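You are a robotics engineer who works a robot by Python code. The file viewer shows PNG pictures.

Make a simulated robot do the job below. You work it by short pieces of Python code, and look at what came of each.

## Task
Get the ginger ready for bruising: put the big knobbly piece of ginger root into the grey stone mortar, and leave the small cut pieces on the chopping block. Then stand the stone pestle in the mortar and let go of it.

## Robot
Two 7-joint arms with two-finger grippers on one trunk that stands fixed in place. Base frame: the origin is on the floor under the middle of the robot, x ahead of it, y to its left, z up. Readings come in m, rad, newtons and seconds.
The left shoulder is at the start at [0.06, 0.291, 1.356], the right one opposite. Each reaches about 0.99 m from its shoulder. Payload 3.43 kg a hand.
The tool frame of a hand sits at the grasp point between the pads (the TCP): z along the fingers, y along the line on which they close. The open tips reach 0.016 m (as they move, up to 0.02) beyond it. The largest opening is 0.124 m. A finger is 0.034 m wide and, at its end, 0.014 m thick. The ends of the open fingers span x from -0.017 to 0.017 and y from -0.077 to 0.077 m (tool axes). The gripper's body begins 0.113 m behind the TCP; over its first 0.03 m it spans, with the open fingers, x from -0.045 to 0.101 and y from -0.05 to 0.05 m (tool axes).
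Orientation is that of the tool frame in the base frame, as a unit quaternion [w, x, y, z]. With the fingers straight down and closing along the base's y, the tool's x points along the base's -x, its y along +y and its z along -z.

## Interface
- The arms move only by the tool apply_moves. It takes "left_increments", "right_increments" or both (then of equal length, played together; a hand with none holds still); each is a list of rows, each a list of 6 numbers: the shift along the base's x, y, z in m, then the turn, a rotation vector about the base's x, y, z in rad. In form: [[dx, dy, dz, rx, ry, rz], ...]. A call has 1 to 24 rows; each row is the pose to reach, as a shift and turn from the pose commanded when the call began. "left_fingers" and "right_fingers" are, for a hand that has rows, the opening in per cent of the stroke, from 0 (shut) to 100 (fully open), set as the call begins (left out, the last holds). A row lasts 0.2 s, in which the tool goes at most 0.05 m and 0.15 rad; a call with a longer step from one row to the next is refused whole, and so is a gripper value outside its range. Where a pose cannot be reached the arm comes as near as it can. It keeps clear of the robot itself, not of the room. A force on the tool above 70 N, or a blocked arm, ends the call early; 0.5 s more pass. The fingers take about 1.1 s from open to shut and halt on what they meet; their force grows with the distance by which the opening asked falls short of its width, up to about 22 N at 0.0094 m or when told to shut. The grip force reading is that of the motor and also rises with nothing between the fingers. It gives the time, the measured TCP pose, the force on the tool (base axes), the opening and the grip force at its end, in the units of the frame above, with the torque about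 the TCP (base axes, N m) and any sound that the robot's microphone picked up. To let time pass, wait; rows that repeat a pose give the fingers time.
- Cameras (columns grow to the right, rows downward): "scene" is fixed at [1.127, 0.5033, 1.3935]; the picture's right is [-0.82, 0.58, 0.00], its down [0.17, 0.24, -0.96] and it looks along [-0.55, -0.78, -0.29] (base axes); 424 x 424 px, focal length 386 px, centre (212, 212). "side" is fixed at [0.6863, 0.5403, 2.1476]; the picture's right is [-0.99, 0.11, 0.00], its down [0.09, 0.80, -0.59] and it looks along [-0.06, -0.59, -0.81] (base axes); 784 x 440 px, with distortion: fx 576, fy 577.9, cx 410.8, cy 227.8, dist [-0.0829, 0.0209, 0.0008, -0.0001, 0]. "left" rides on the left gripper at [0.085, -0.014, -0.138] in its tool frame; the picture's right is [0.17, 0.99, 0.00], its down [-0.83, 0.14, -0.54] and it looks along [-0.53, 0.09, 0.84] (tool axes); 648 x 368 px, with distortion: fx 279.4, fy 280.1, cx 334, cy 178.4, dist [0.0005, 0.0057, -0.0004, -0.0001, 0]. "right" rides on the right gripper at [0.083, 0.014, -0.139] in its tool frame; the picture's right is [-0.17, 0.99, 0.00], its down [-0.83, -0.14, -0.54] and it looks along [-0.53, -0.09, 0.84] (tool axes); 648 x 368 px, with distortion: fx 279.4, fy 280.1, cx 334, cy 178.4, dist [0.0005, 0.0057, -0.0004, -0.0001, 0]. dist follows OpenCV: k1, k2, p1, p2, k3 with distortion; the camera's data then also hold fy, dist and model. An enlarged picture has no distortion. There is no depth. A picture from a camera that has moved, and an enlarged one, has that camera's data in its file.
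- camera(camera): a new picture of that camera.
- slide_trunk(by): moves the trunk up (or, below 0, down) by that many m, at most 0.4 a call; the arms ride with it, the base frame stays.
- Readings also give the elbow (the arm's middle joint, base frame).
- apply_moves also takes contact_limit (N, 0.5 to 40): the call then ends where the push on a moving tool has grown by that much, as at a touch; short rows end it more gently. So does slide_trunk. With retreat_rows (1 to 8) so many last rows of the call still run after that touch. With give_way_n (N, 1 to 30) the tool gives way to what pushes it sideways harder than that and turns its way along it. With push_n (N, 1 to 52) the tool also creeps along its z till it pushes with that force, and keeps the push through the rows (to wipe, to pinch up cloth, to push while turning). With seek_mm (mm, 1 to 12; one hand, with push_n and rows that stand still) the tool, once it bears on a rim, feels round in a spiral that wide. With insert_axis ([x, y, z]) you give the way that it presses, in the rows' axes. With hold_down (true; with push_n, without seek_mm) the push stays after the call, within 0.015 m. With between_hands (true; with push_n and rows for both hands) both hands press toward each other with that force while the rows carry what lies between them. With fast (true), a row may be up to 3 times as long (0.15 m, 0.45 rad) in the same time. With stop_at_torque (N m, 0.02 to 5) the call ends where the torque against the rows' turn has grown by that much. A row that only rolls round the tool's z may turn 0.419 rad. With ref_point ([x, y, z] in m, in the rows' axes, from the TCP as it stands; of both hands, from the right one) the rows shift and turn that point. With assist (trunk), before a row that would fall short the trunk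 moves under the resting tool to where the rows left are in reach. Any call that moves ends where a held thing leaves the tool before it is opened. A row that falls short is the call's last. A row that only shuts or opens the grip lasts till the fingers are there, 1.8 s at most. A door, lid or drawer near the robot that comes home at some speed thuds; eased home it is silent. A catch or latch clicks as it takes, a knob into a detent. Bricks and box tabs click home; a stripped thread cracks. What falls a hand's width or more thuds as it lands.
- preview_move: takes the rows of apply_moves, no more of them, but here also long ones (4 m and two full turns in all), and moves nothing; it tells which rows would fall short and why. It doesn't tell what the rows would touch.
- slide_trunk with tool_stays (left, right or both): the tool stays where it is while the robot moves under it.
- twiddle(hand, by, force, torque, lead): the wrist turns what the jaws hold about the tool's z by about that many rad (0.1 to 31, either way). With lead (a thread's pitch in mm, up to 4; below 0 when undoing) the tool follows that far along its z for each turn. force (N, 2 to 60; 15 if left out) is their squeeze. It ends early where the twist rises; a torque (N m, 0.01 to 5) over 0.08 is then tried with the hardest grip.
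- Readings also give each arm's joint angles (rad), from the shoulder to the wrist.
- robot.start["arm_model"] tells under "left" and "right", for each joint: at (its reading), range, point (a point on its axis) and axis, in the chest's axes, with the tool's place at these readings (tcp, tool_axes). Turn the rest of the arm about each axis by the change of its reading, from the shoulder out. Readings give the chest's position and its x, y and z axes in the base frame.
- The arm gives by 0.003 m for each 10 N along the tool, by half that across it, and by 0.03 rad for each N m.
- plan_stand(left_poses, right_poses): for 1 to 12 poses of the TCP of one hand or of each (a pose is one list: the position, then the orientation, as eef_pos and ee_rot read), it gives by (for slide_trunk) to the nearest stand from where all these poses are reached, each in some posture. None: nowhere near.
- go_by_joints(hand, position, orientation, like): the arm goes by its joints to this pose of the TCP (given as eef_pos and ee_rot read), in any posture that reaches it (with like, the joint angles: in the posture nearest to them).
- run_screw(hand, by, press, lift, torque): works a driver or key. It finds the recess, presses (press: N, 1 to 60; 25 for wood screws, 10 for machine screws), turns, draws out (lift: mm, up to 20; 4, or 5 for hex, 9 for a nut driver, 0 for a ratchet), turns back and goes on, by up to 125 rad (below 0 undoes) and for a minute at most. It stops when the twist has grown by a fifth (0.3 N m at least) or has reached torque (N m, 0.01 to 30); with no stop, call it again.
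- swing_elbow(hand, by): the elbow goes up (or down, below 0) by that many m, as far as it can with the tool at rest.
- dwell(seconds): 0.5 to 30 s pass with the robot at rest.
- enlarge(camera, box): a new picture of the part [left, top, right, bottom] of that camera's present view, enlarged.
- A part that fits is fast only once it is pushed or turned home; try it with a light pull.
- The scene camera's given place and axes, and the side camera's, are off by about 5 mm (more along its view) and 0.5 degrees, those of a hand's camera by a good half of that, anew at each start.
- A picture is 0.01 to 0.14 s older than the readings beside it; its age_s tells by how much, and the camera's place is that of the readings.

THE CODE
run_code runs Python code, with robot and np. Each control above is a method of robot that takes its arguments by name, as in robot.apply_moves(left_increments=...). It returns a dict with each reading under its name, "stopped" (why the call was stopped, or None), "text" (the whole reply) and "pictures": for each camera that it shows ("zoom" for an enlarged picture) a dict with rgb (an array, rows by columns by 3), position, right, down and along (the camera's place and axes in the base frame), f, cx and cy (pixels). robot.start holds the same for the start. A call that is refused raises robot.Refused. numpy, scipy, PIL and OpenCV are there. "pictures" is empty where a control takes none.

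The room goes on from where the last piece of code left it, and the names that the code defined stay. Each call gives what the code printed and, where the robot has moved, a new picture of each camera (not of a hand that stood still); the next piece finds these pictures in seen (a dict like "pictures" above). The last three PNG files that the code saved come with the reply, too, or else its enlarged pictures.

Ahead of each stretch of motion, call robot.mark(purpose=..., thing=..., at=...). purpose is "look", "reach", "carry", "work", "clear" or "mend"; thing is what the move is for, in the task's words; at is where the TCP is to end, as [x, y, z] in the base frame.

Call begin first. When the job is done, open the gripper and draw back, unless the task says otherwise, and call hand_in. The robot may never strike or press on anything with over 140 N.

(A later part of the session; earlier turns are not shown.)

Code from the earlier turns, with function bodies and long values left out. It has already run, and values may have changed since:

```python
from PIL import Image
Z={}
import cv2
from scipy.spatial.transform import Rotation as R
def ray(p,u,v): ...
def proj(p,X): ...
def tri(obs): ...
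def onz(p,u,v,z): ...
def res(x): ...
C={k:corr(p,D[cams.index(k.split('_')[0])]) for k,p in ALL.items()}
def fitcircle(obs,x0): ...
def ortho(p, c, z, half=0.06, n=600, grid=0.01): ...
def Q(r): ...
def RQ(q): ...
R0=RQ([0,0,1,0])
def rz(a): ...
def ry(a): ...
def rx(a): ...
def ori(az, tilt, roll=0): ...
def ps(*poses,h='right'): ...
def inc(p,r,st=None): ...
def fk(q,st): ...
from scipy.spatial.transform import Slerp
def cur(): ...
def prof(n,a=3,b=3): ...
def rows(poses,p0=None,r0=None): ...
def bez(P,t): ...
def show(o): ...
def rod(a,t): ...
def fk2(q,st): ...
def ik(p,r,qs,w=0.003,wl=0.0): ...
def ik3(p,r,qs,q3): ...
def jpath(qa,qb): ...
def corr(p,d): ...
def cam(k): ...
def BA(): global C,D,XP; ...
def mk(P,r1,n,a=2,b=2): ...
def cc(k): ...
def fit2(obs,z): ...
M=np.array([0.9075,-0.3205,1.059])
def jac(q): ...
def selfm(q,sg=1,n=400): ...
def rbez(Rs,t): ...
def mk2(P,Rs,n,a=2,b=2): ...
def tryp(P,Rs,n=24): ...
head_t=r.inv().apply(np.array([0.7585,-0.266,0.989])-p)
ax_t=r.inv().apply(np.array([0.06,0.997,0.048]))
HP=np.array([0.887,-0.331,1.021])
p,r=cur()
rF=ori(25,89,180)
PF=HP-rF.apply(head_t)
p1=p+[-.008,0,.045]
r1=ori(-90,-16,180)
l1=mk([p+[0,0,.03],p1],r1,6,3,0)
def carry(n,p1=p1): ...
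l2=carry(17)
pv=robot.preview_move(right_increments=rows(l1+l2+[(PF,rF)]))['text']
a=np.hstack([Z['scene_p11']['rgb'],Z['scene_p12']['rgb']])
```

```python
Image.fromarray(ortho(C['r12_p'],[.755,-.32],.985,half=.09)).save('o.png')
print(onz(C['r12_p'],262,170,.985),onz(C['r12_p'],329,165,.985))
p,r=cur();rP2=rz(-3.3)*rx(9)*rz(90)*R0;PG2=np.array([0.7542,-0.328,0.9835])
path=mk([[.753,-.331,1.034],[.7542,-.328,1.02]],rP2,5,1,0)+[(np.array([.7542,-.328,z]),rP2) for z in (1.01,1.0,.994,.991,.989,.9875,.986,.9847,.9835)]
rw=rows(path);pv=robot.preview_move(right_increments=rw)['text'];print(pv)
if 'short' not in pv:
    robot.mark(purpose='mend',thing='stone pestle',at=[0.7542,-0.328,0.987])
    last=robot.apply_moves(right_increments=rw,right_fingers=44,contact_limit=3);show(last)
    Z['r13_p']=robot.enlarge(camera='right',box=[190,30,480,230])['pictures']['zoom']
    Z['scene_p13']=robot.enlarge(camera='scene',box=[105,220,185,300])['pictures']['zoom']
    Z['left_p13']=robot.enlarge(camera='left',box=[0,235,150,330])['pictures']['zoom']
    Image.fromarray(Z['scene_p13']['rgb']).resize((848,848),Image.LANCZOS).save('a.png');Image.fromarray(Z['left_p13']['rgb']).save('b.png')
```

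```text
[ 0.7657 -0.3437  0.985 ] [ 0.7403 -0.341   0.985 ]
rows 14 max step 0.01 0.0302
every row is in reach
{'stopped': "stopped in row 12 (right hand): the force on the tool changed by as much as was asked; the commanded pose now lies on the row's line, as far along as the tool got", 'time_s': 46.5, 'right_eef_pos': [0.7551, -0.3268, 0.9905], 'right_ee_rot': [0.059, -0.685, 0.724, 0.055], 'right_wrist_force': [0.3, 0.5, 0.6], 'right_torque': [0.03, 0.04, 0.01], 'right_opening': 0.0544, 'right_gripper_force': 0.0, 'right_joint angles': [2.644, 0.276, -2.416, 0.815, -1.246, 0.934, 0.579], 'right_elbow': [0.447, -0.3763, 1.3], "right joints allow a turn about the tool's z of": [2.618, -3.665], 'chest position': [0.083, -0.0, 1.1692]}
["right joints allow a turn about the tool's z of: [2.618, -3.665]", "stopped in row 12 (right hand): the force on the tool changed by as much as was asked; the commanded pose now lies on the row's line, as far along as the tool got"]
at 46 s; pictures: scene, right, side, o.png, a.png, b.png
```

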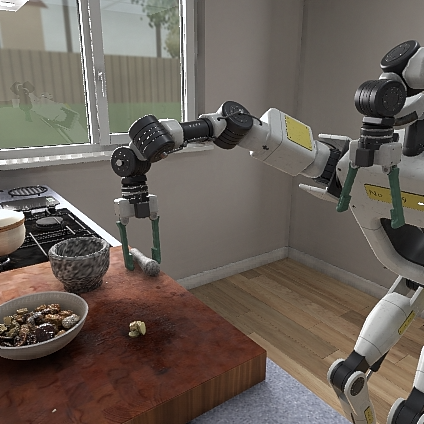

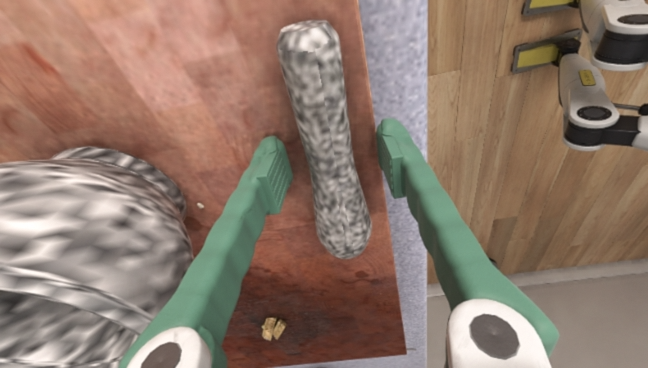

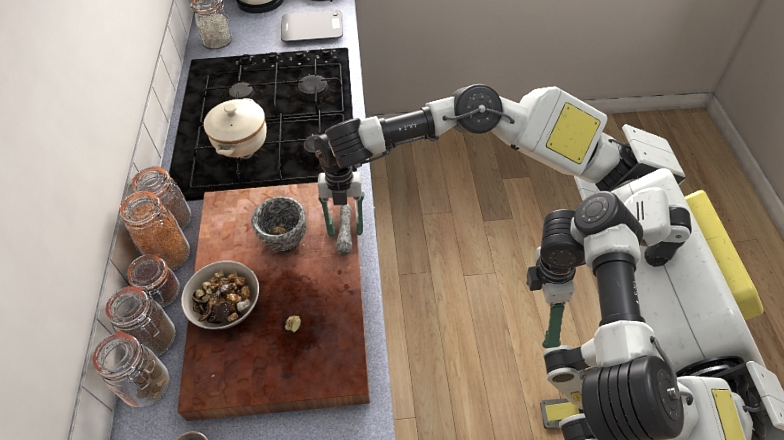

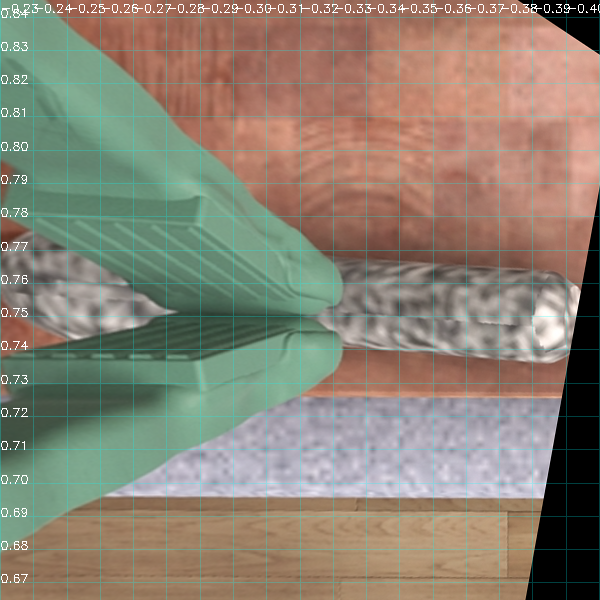

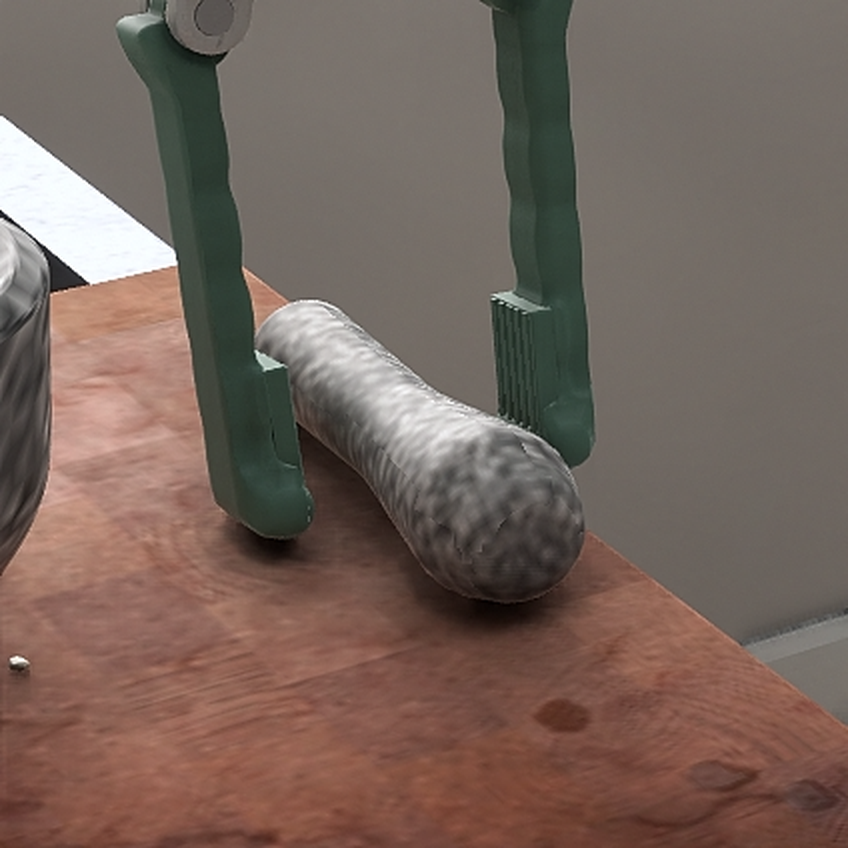

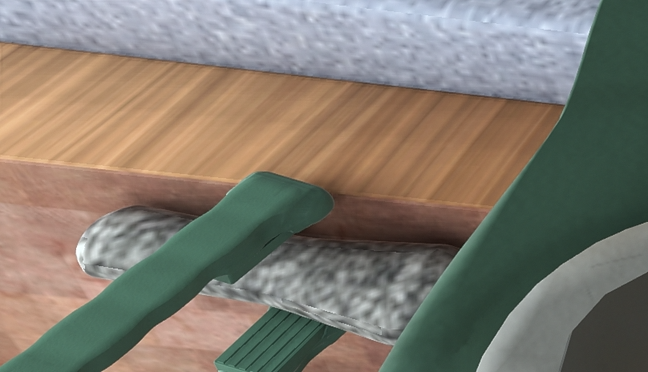

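```python
last=robot.apply_moves(right_increments=[[0]*6],right_fingers=0);show(last)
Tp=cur()
Z['r14_p']=robot.enlarge(camera='right',box=[170,10,500,270])['pictures']['zoom']
robot.mark(purpose='carry',thing='stone pestle',at=[0.87,-0.338,1.08])
last=robot.apply_moves(right_increments=[[0,0,z,0,0,0] for z in (.0015,.004,.007,.010,.013,.015)]);show(last)
Z['r15_p']=robot.enlarge(camera='right',box=[170,10,500,270])['pictures']['zoom']
Z['scene_p15']=robot.enlarge(camera='scene',box=[105,220,185,300])['pictures']['zoom']
```

```text
{'stopped': None, 'time_s': 47.2, 'right_eef_pos': [0.7557, -0.3264, 0.9901], 'right_ee_rot': [0.054, -0.686, 0.724, 0.054], 'right_wrist_force': [-0.1, -0.9, 0.7], 'right_mean force': [-0.04, -0.13, 0.11], 'right_torque': [0.03, -0.02, 0.02], 'right_opening': 0.0269, 'right_gripper_force': 21.8, 'right_joint angles': [2.644, 0.262, -2.431, 0.801, -1.25, 0.949, 0.576], 'right_elbow': [0.4494, -0.3703, 1.3025], "right joints allow a turn about the tool's z of": [2.618, -3.665], 'chest position': [0.0832, -0.0001, 1.1692]}
["right joints allow a turn about the tool's z of: [2.618, -3.665]"]
{'stopped': None, 'time_s': 48.7, 'right_eef_pos': [0.7563, -0.3276, 1.004], 'right_ee_rot': [0.053, -0.685, 0.725, 0.054], 'right_wrist_force': [0.1, 0.0, -2.5], 'right_torque': [-0.07, 0.02, 0.01], 'right_opening': 0.0269, 'right_gripper_force': 22.4, 'right_joint angles': [2.66, 0.236, -2.475, 0.77, -1.26, 1.004, 0.553], 'right_elbow': [0.4505, -0.3615, 1.3076], "right joints allow a turn about the tool's z of": [2.618, -3.665], 'chest position': [0.0834, -0.0001, 1.1692]}
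["right joints allow a turn about the tool's z of: [2.618, -3.665]"]
at 49 s; pictures: scene, right, side, 305_zoom.png, 307_zoom.png, 308_zoom.png
```

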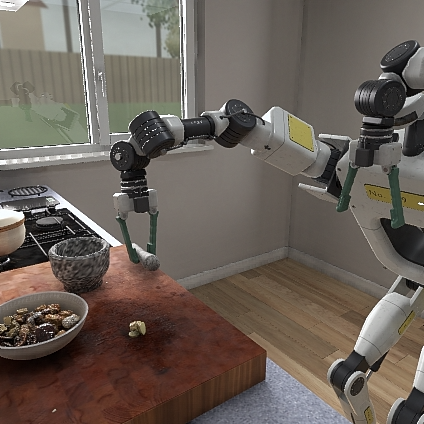

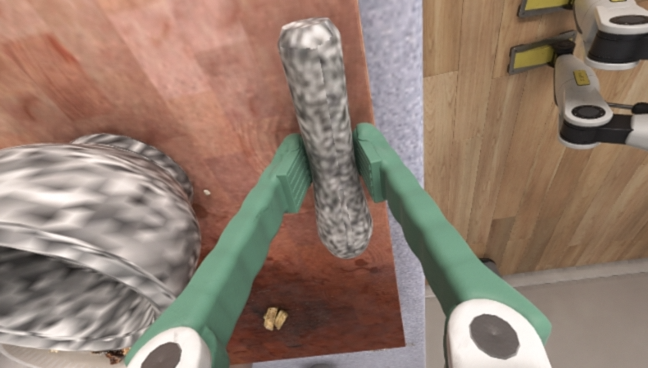

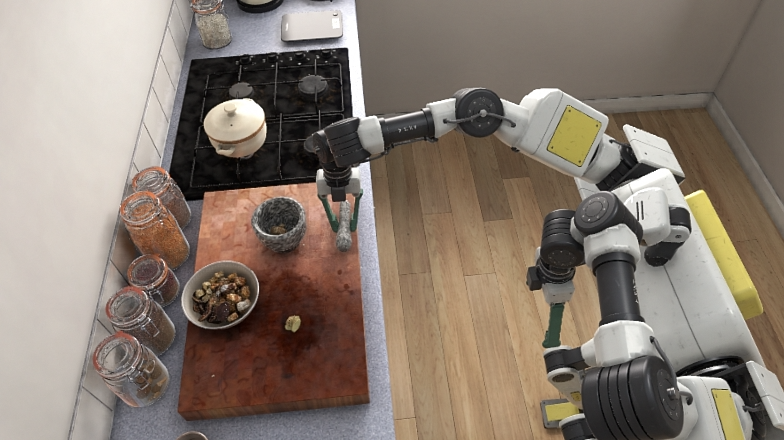

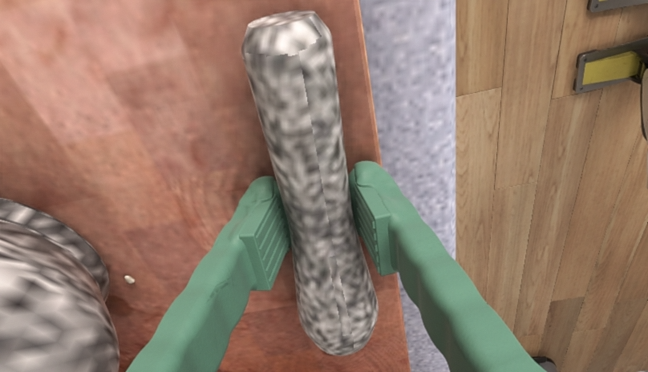

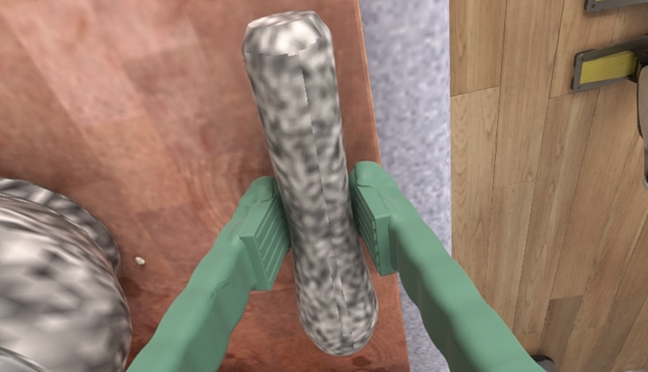

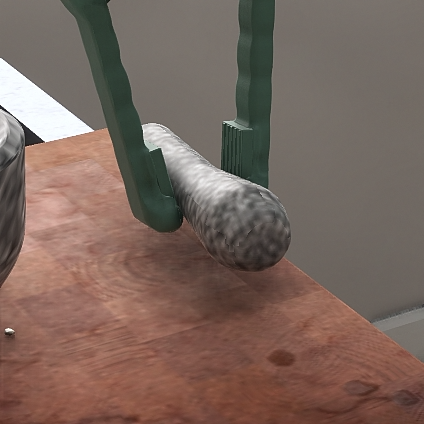

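```python
from scipy import ndimage as ndi
head_t=Tp[1].inv().apply(np.array([0.7590,-0.2685,0.9895])-Tp[0]);ax_t=Tp[1].inv().apply(np.array([0.056,0.997,0.05]));print(head_t,ax_t)
gs=[(312,157),(330,157),(352,170),(350,190),(362,194),(369,206),(360,224),(340,218),(330,235),(318,240),(306,239),(300,250),(286,254),(279,243),(281,220),(298,202),(301,182)]
GP=np.array([onz(C['r9_m'],u,v,1.002)[:2] for u,v in gs])
MC=fit2([('r9_m',320,30),('r9_m',152,185),('r9_m',475,185),('r9_m',310,346),('r9_m',200,81),('r9_m',430,76)],1.057)[0];print(MC)
n=121;m=np.zeros((n,n),np.uint8);cv2.fillPoly(m,[np.round((GP[:,::-1]-MC[1::-1])*1000+60).astype(np.int32)],1)
dt=ndi.distance_transform_edt(m)/1000
XX,YY=np.mgrid[-60:61,-60:61]/1000;RR=np.hypot(XX,YY)
hm=np.interp(RR,[0,.0316,.0466,.0505],[.991,.994,1.022,1.058])
hg=np.where(m>0,1.001+np.sqrt(np.clip(.011**2-(.011-np.minimum(dt,.011))**2,0,1)),0);hm=np.maximum(hm,hg)
kx,ky=np.mgrid[-20:21,-20:21]/1000;kr=np.hypot(kx,ky)
ker=np.where(kr<=.0205,np.interp(kr,[0,.008,.0155,.0205],[.024,.023,.017,0]),-1)
rest=ndi.grey_dilation(hm,structure=ker)
for az in range(0,360,15):
    rr_=np.arange(12,30);z=rest[np.round(60+rr_*np.cos(np.radians(az))).astype(int),np.round(60+rr_*np.sin(np.radians(az))).astype(int)];i=z.argmin()
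    dx=.0505-rr_[i]/1000;dz=1.058-z[i];L=np.hypot(dx,dz);print(az,rr_[i],z[i].round(4),'lean',np.degrees(np.arctan2(dx,dz)-np.arcsin((.0205-.127*L)/L)).round(1))
```

```text
[-0.0572 -0.0002  0.0094] [-0.9945 -0.0023  0.1025]
[ 0.9097 -0.3203  0.0659]
0 27 1.0349 lean 15.8
15 27 1.0334 lean 15.3
30 26 1.0307 lean 16.3
45 25 1.0288 lean 17.4
60 25 1.0284 lean 17.3
75 26 1.03 lean 16.1
90 27 1.0315 lean 14.7
105 27 1.0332 lean 15.2
120 26 1.0343 lean 17.6
135 27 1.0338 lean 15.4
150 26 1.0315 lean 16.6
165 25 1.0283 lean 17.3
180 25 1.0271 lean 16.9
195 24 1.0264 lean 18.2
210 24 1.0258 lean 18.1
225 25 1.0284 lean 17.3
240 26 1.0306 lean 16.3
255 27 1.0318 lean 14.8
270 27 1.0332 lean 15.2
285 27 1.0332 lean 15.2
300 26 1.0315 lean 16.6
315 27 1.0342 lean 15.6
330 27 1.0348 lean 15.8
345 27 1.0351 lean 15.9
at 49 s; pictures: none, as the robot has not moved
```

```python
p,r=cur();print((r*ori(-93.3,-9,180).inv()).magnitude())
HP=np.array([0.8873,-0.3295,1.025]);rF=ori(23,98,180);PF=HP-rF.apply(head_t);print(PF,rF.apply(ax_t))
rA=ori(23,94,180);PA=HP+[0.002,0.001,.066]-rA.apply(head_t)
l2=[(bez([p,[.735,-.335,1.10],[.78,-.335,1.185],PA],t),ry(-10*np.sin(np.pi*t)*(1-t)*2)*ori(-93.3+116.3*t,-9+103*t,180)) for t in prof(24,3,4)]
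rw=rows(l2)
pv=robot.preview_move(right_increments=rw[1:]+[inc(PF-[0,0,.005],rF)])['text'];print(pv)
for a,b in l2[1::2]:h=a+b.apply(head_t);print(h,np.linalg.norm(h[:2]-M[:2]).round(3),b.apply([0,1,0])[2].round(2),a-b.apply([0,0,.245]))
clear=min(np.hypot(max(np.linalg.norm((a+b.apply(head_t))[:2]-M[:2])-.065,0),max((a+b.apply(head_t))[2]-1.06,0))-.024 for a,b in l2);print(clear)
if 'short' not in pv and clear>.005:
    robot.mark(purpose='carry',thing='stone pestle',at=list(map(float,PF)))
    last=robot.apply_moves(right_increments=rw);show(last)
    Z['r16_p']=robot.enlarge(camera='right',box=[170,10,500,270])['pictures']['zoom']
    Z['scene_m16']=robot.enlarge(camera='scene',box=[30,175,155,300])['pictures']['zoom']
    Z['side_m16']=robot.enlarge(camera='side',box=[235,160,335,260])['pictures']['zoom']
```

```text
0.00819921346889131
[ 0.8715 -0.3364  1.0804] [ 0.22    0.0959 -0.9706]
rows 24 max step 0.0137 0.142
every row is in reach
[ 0.7536 -0.2705  1.0103] 0.162 -0.04 [ 0.7452 -0.3507  1.2583]
[ 0.7425 -0.2744  1.0244] 0.171 -0.11 [ 0.7206 -0.315   1.281 ]
[ 0.7359 -0.282   1.0387] 0.176 -0.16 [ 0.6892 -0.2781  1.2952]
[ 0.7357 -0.292   1.0522] 0.174 -0.17 [ 0.6577 -0.2507  1.2976]
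[ 0.7415 -0.3033  1.0651] 0.167 -0.14 [ 0.6289 -0.2372  1.2909]
[ 0.7533 -0.3145  1.0773] 0.154 -0.09 [ 0.605  -0.2399  1.2784]
[ 0.7707 -0.3242  1.0876] 0.137 -0.05 [ 0.5882 -0.259   1.2622]
[ 0.7937 -0.331   1.095 ] 0.114 -0.02 [ 0.5817 -0.2923  1.2418]
[ 0.8217 -0.3342  1.0984] 0.087 0.0 [ 0.5884 -0.3356  1.2149]
[ 0.854  -0.3333  1.0972] 0.055 0.0 [ 0.6113 -0.3834  1.1784]
[ 0.8785 -0.3303  1.0934] 0.031 0.0 [ 0.6379 -0.4162  1.146 ]
[ 0.8893 -0.3285  1.091 ] 0.02 0.0 [ 0.6521 -0.4294  1.1303]
0.006999999999999916
{'stopped': None, 'time_s': 54.0, 'right_eef_pos': [0.8762, -0.3329, 1.1483], 'right_ee_rot': [-0.147, 0.672, 0.137, 0.712], 'right_wrist_force': [-0.6, 0.5, -3.4], 'right_torque': [-0.02, 0.01, -0.04], 'right_opening': 0.0265, 'right_gripper_force': 22.5, 'right_joint angles': [2.386, 0.969, -1.974, 1.571, 0.278, -0.195, -1.464], 'right_elbow': [0.3401, -0.5892, 1.1918], "right joints allow a turn about the tool's z of": [6.109, -1.745], 'chest position': [0.0849, 0.0004, 1.1685]}
["right joints allow a turn about the tool's z of: [6.109, -1.745]"]
at 54 s; pictures: scene, right, side, 312_zoom.png, 313_zoom.png, 314_zoom.png
```

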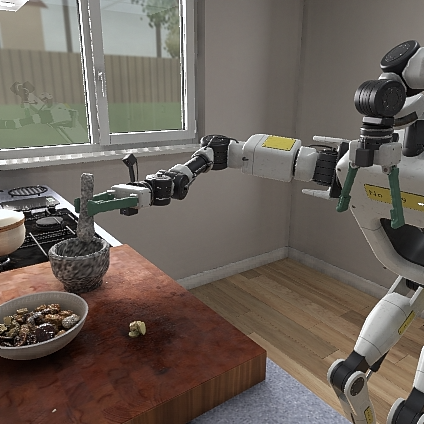

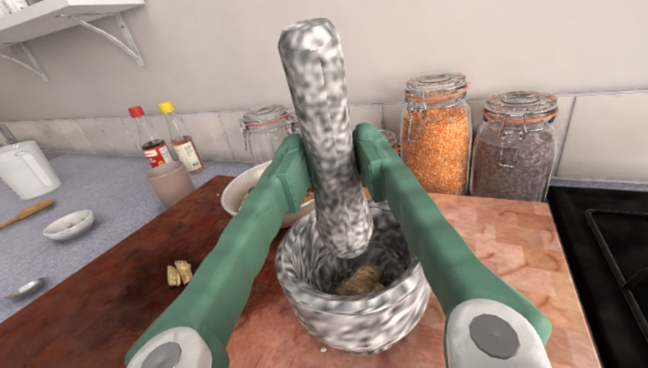

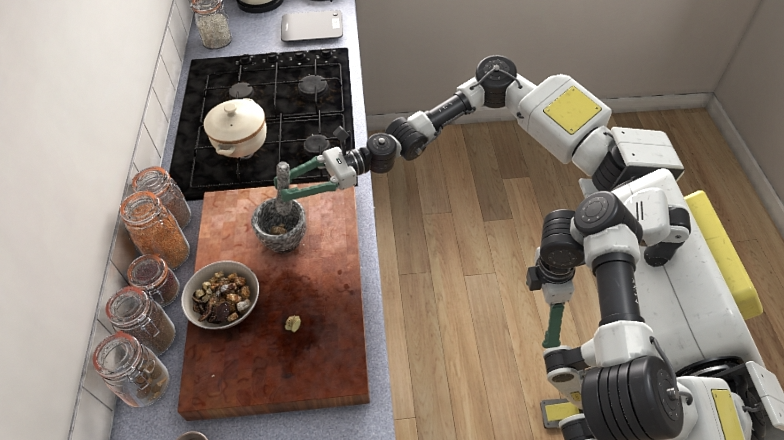

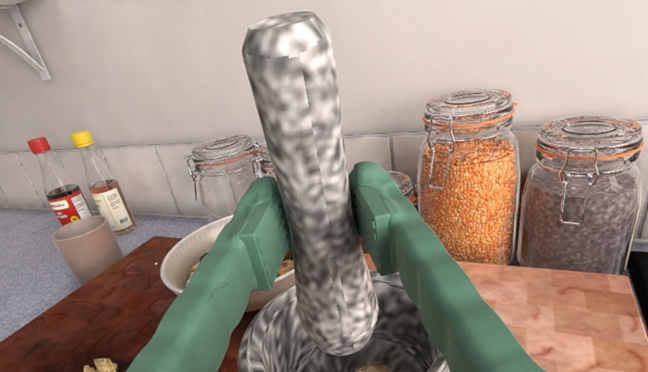

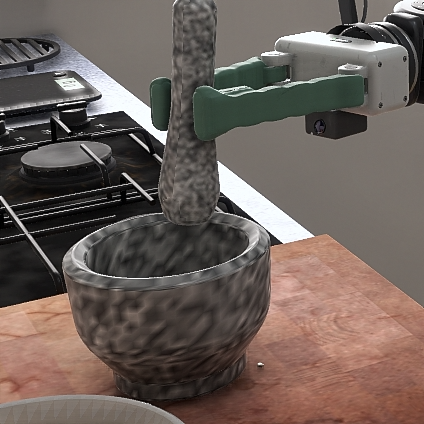

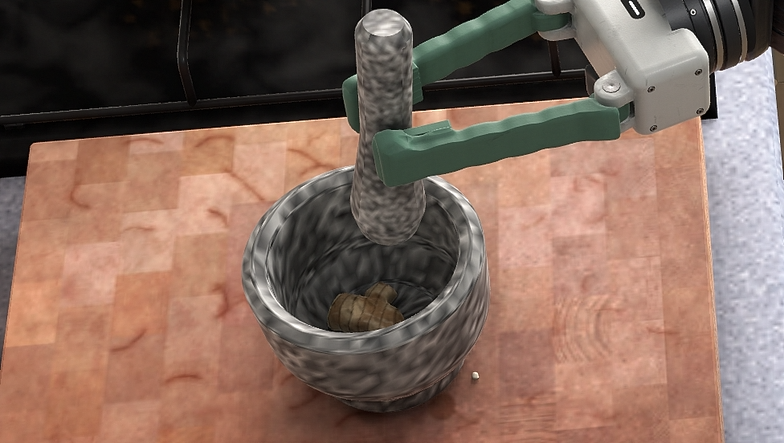

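```python
p,r=cur();h=tri([(cc('scene_m16'),190,193),(cc('side_m16'),388,204),(cc('r16_p'),338,305)]);print(h,p+r.apply(head_t))
if np.linalg.norm((h[0]-p-r.apply(head_t))[:2])<.004:
    path=mk([PF+[0.001,0,.010]],rF,6,1,0)+[(PF+[0,0,z],rF) for z in (.007,.005,.003,.0015,0,-.0015,-.003,-.0045,-.006)]
    last=robot.apply_moves(right_increments=rows(path),contact_limit=2.8);show(last)
    p,r=cur();print(p+r.apply(head_t))
    Z['r17_p']=robot.enlarge(camera='right',box=[170,10,500,300])['pictures']['zoom']
    Z['scene_m17']=robot.enlarge(camera='scene',box=[35,195,135,295])['pictures']['zoom']
    Z['side_m17']=robot.enlarge(camera='side',box=[240,175,320,260])['pictures']['zoom']
```

```text
(array([ 0.8887, -0.3265,  1.0939]), array([0.0005, 0.0006, 0.0011])) [ 0.8878 -0.3276  1.0917]
rows 15 max step 0.0106 0.0148
{'stopped': None, 'time_s': 58.3, 'right_eef_pos': [0.871, -0.3378, 1.0745], 'right_ee_rot': [-0.151, 0.641, 0.133, 0.741], 'right_wrist_force': [0.0, 0.3, -2.4], 'right_torque': [0.03, 0.02, -0.03], 'right_opening': 0.0265, 'right_gripper_force': 21.7, 'right_joint angles': [2.18, 0.934, -1.998, 1.503, 0.574, -0.171, -1.574], 'right_elbow': [0.3525, -0.5847, 1.1472], "right joints allow a turn about the tool's z of": [6.283, -1.571], 'chest position': [0.0851, -0.0003, 1.1698]}
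["right joints allow a turn about the tool's z of: [6.283, -1.571]"]
[ 0.8871 -0.3309  1.0192]
at 58 s; pictures: scene, right, side, 317_zoom.png, 318_zoom.png, 319_zoom.png
```

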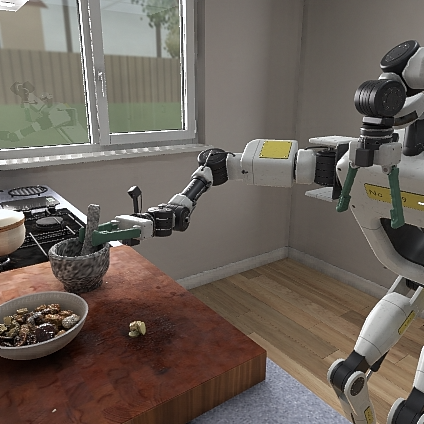

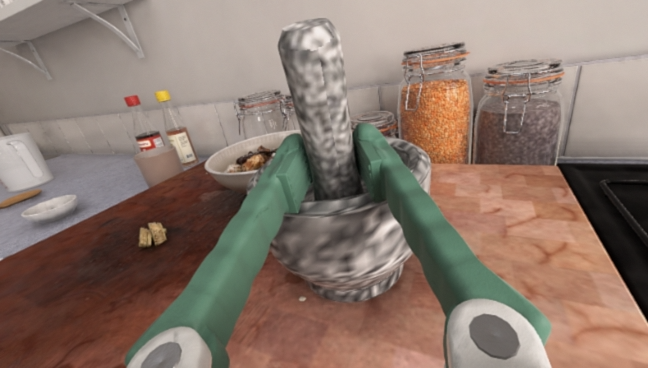

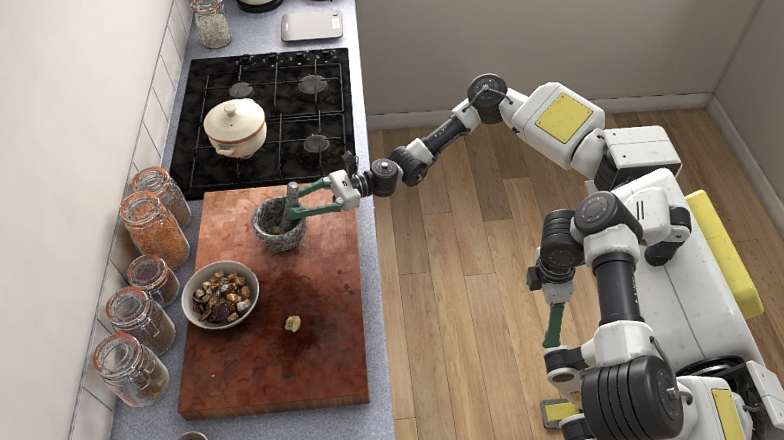

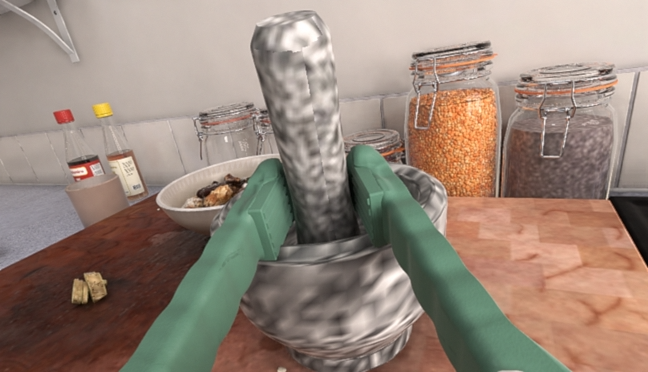

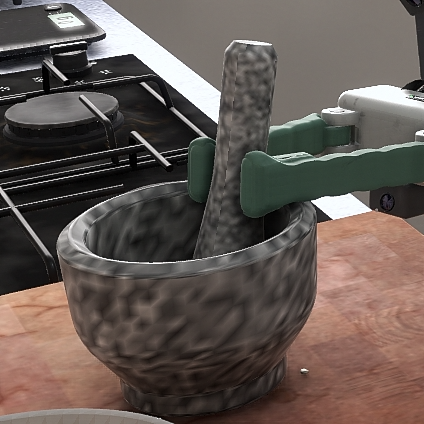

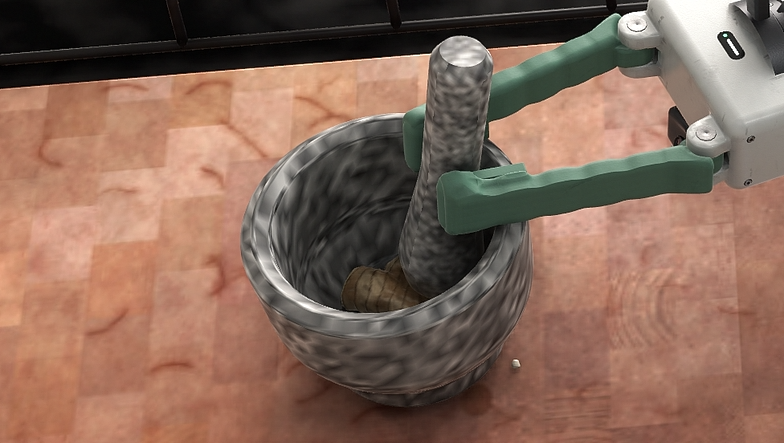

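```python
p,r=cur()
robot.mark(purpose='clear',thing='stone pestle',at=[0.74,-0.39,1.13])
last=robot.apply_moves(right_increments=[[0]*6]*3,right_fingers=26);show(last)
Z['r18_p']=robot.enlarge(camera='right',box=[170,0,500,300])['pictures']['zoom']
Z['scene_m18']=robot.enlarge(camera='scene',box=[35,195,135,295])['pictures']['zoom']
Z['side_m18']=robot.enlarge(camera='side',box=[240,175,320,260])['pictures']['zoom']
```

```text
{'stopped': None, 'time_s': 59.3, 'right_eef_pos': [0.8713, -0.3375, 1.0748], 'right_ee_rot': [-0.151, 0.641, 0.133, 0.741], 'right_wrist_force': [0.1, 0.9, 0.5], 'right_mean force': [-0.17, -0.11, -0.51], 'right_torque': [-0.02, -0.01, 0.02], 'right_opening': 0.0323, 'right_gripper_force': 0.0, 'right_joint angles': [2.176, 0.932, -1.997, 1.501, 0.574, -0.169, -1.574], 'right_elbow': [0.3525, -0.5847, 1.1472], "right joints allow a turn about the tool's z of": [6.283, -1.571], 'chest position': [0.0848, -0.0001, 1.1698]}
["right joints allow a turn about the tool's z of: [6.283, -1.571]"]
at 59 s; pictures: scene, right, side, 322_zoom.png, 323_zoom.png, 324_zoom.png
```

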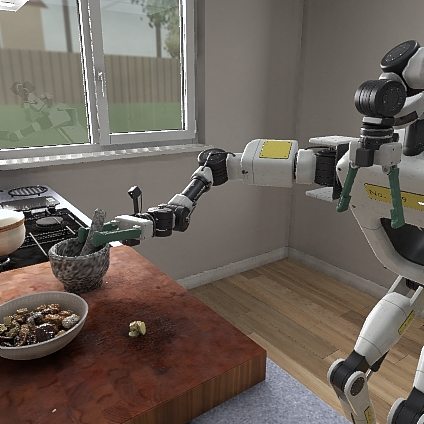

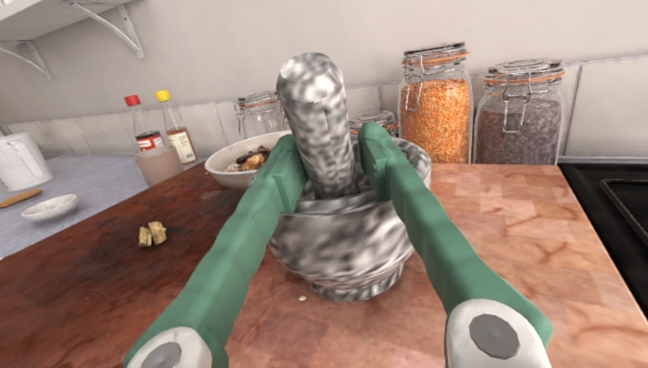

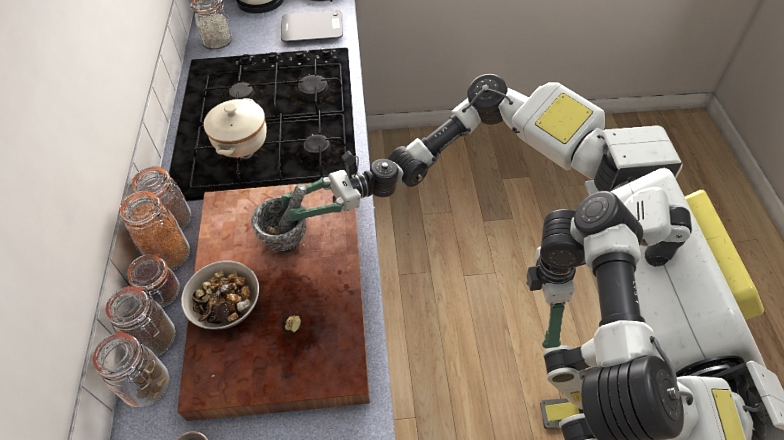

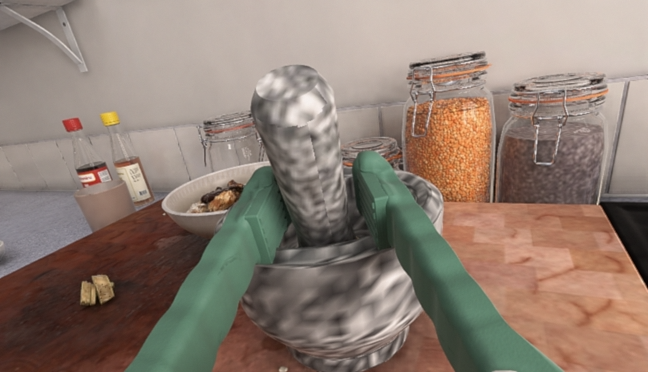

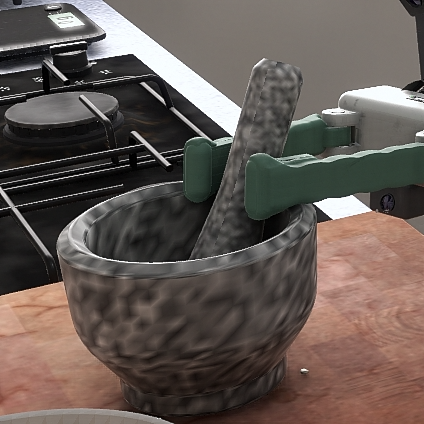

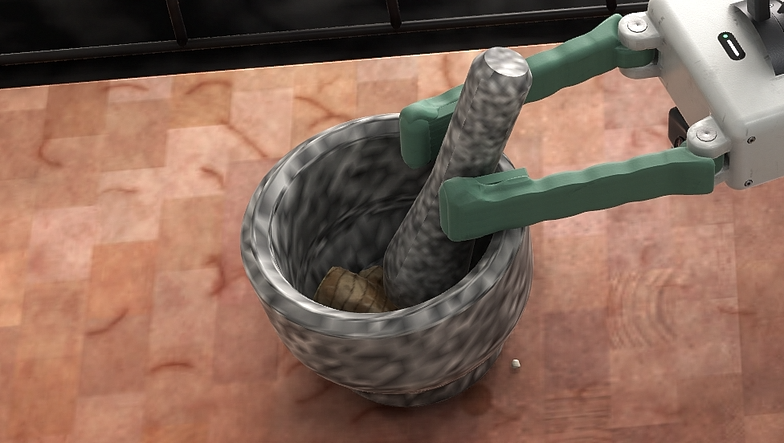

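```python
p,r=cur();back=-rz(23).apply([1,0,0]);E=p+back*.135+[0,0,.06]
p1=p+[0,0,.006];rE=ori(23,90,180);sl=Slerp([0,1],R.concatenate([r,rE]))
path=[(p+[0,0,z],r) for z in (.002,.004,.006)]+[(bez([p1,p1+back*.02+[0,0,.025],E],t),sl(min(t,1))) for t in prof(9,3,2)]
rw=rows(path);pv=robot.preview_move(right_increments=rw)['text'];print(pv)
if 'short' not in pv:
    robot.mark(purpose='clear',thing='stone pestle',at=list(map(float,E)))
    last=robot.apply_moves(right_increments=rw,right_fingers=65);show(last)
    Z['scene_m19']=robot.enlarge(camera='scene',box=[35,195,135,295])['pictures']['zoom']
    Z['side_m19']=robot.enlarge(camera='side',box=[240,175,320,260])['pictures']['zoom']
    Z['side_g19']=robot.enlarge(camera='side',box=[255,290,345,370])['pictures']['zoom']
```

```text
rows 12 max step 0.0299 0.0221
every row is in reach
{'stopped': None, 'time_s': 62.3, 'right_eef_pos': [0.7453, -0.3898, 1.1344], 'right_ee_rot': [-0.141, 0.692, 0.14, 0.695], 'right_wrist_force': [0.9, 0.1, 0.1], 'right_torque': [-0.02, 0.02, 0.02], 'right_opening': 0.0806, 'right_gripper_force': 0.0, 'right_joint angles': [2.487, 1.346, -2.019, 1.97, 0.173, -0.211, -1.571], 'right_elbow': [0.2128, -0.6606, 1.1819], "right joints allow a turn about the tool's z of": [4.538, -1.396], 'chest position': [0.0848, -0.0001, 1.1699]}
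["right joints allow a turn about the tool's z of: [4.538, -1.396]"]
at 62 s; pictures: scene, right, side, 328_zoom.png, 329_zoom.png, 330_zoom.png
```

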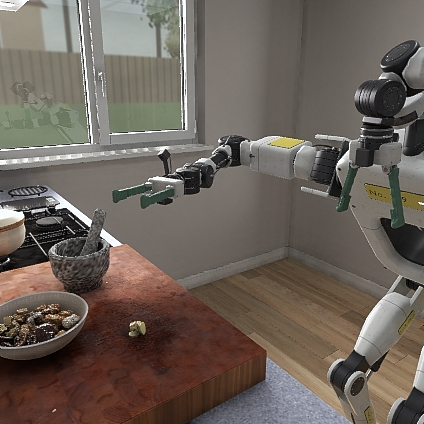

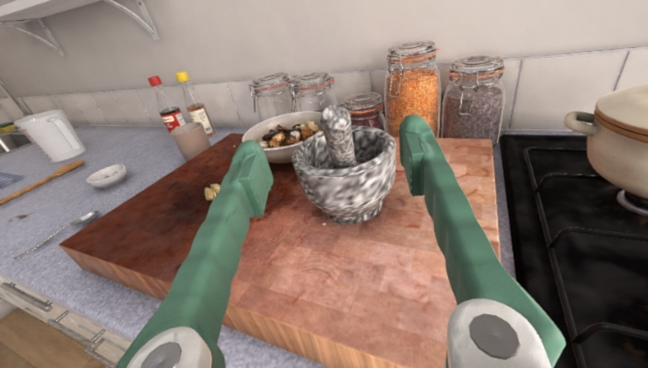

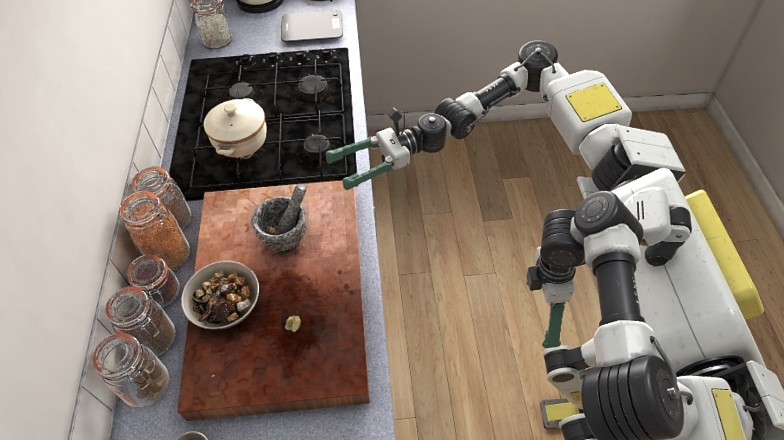

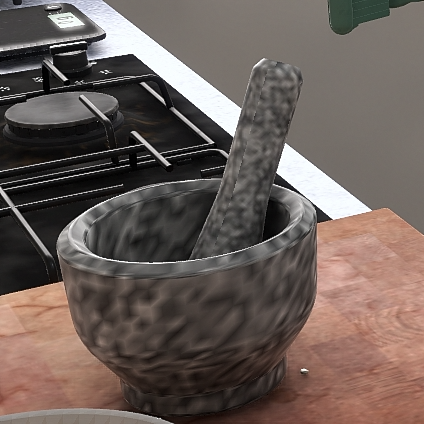

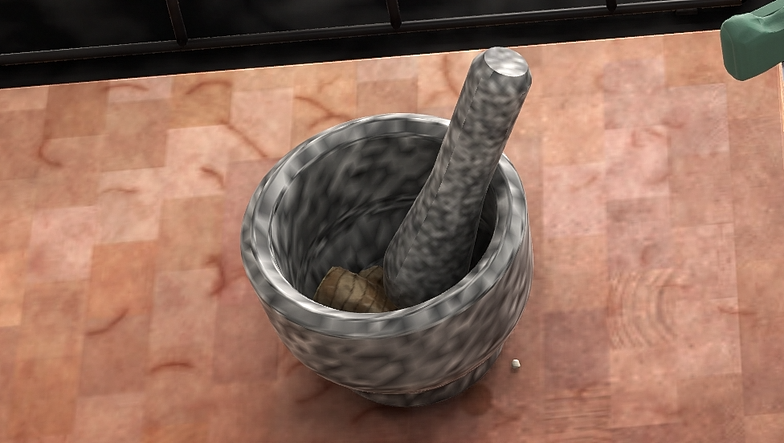

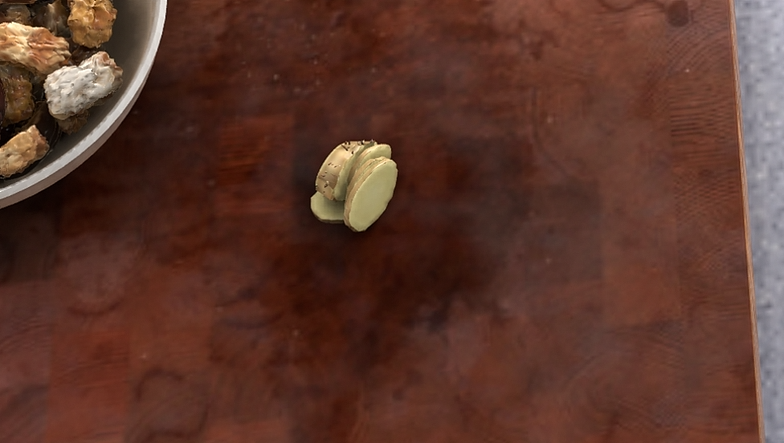

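```python
top=tri([(cc('scene_m19'),277,75),(cc('side_m19'),502,73)]);hd=tri([(cc('scene_m19'),222,290),(cc('side_m19'),428,272)])
d=top[0]-hd[0];print(top,hd,np.degrees(np.arccos(d[2]/np.linalg.norm(d))),np.linalg.norm(cur()[0]-top[0]))
```

```text
(array([ 0.8443, -0.3471,  1.1254]), array([0.0008, 0.0008])) (array([ 0.8943, -0.3195,  1.0202]), array([0.0003, 0.0003])) 28.514365794339756 0.10816126457304424
at 62 s; pictures: none, as the robot has not moved
```

Request:
hand_in()

```text
Handed in.
```

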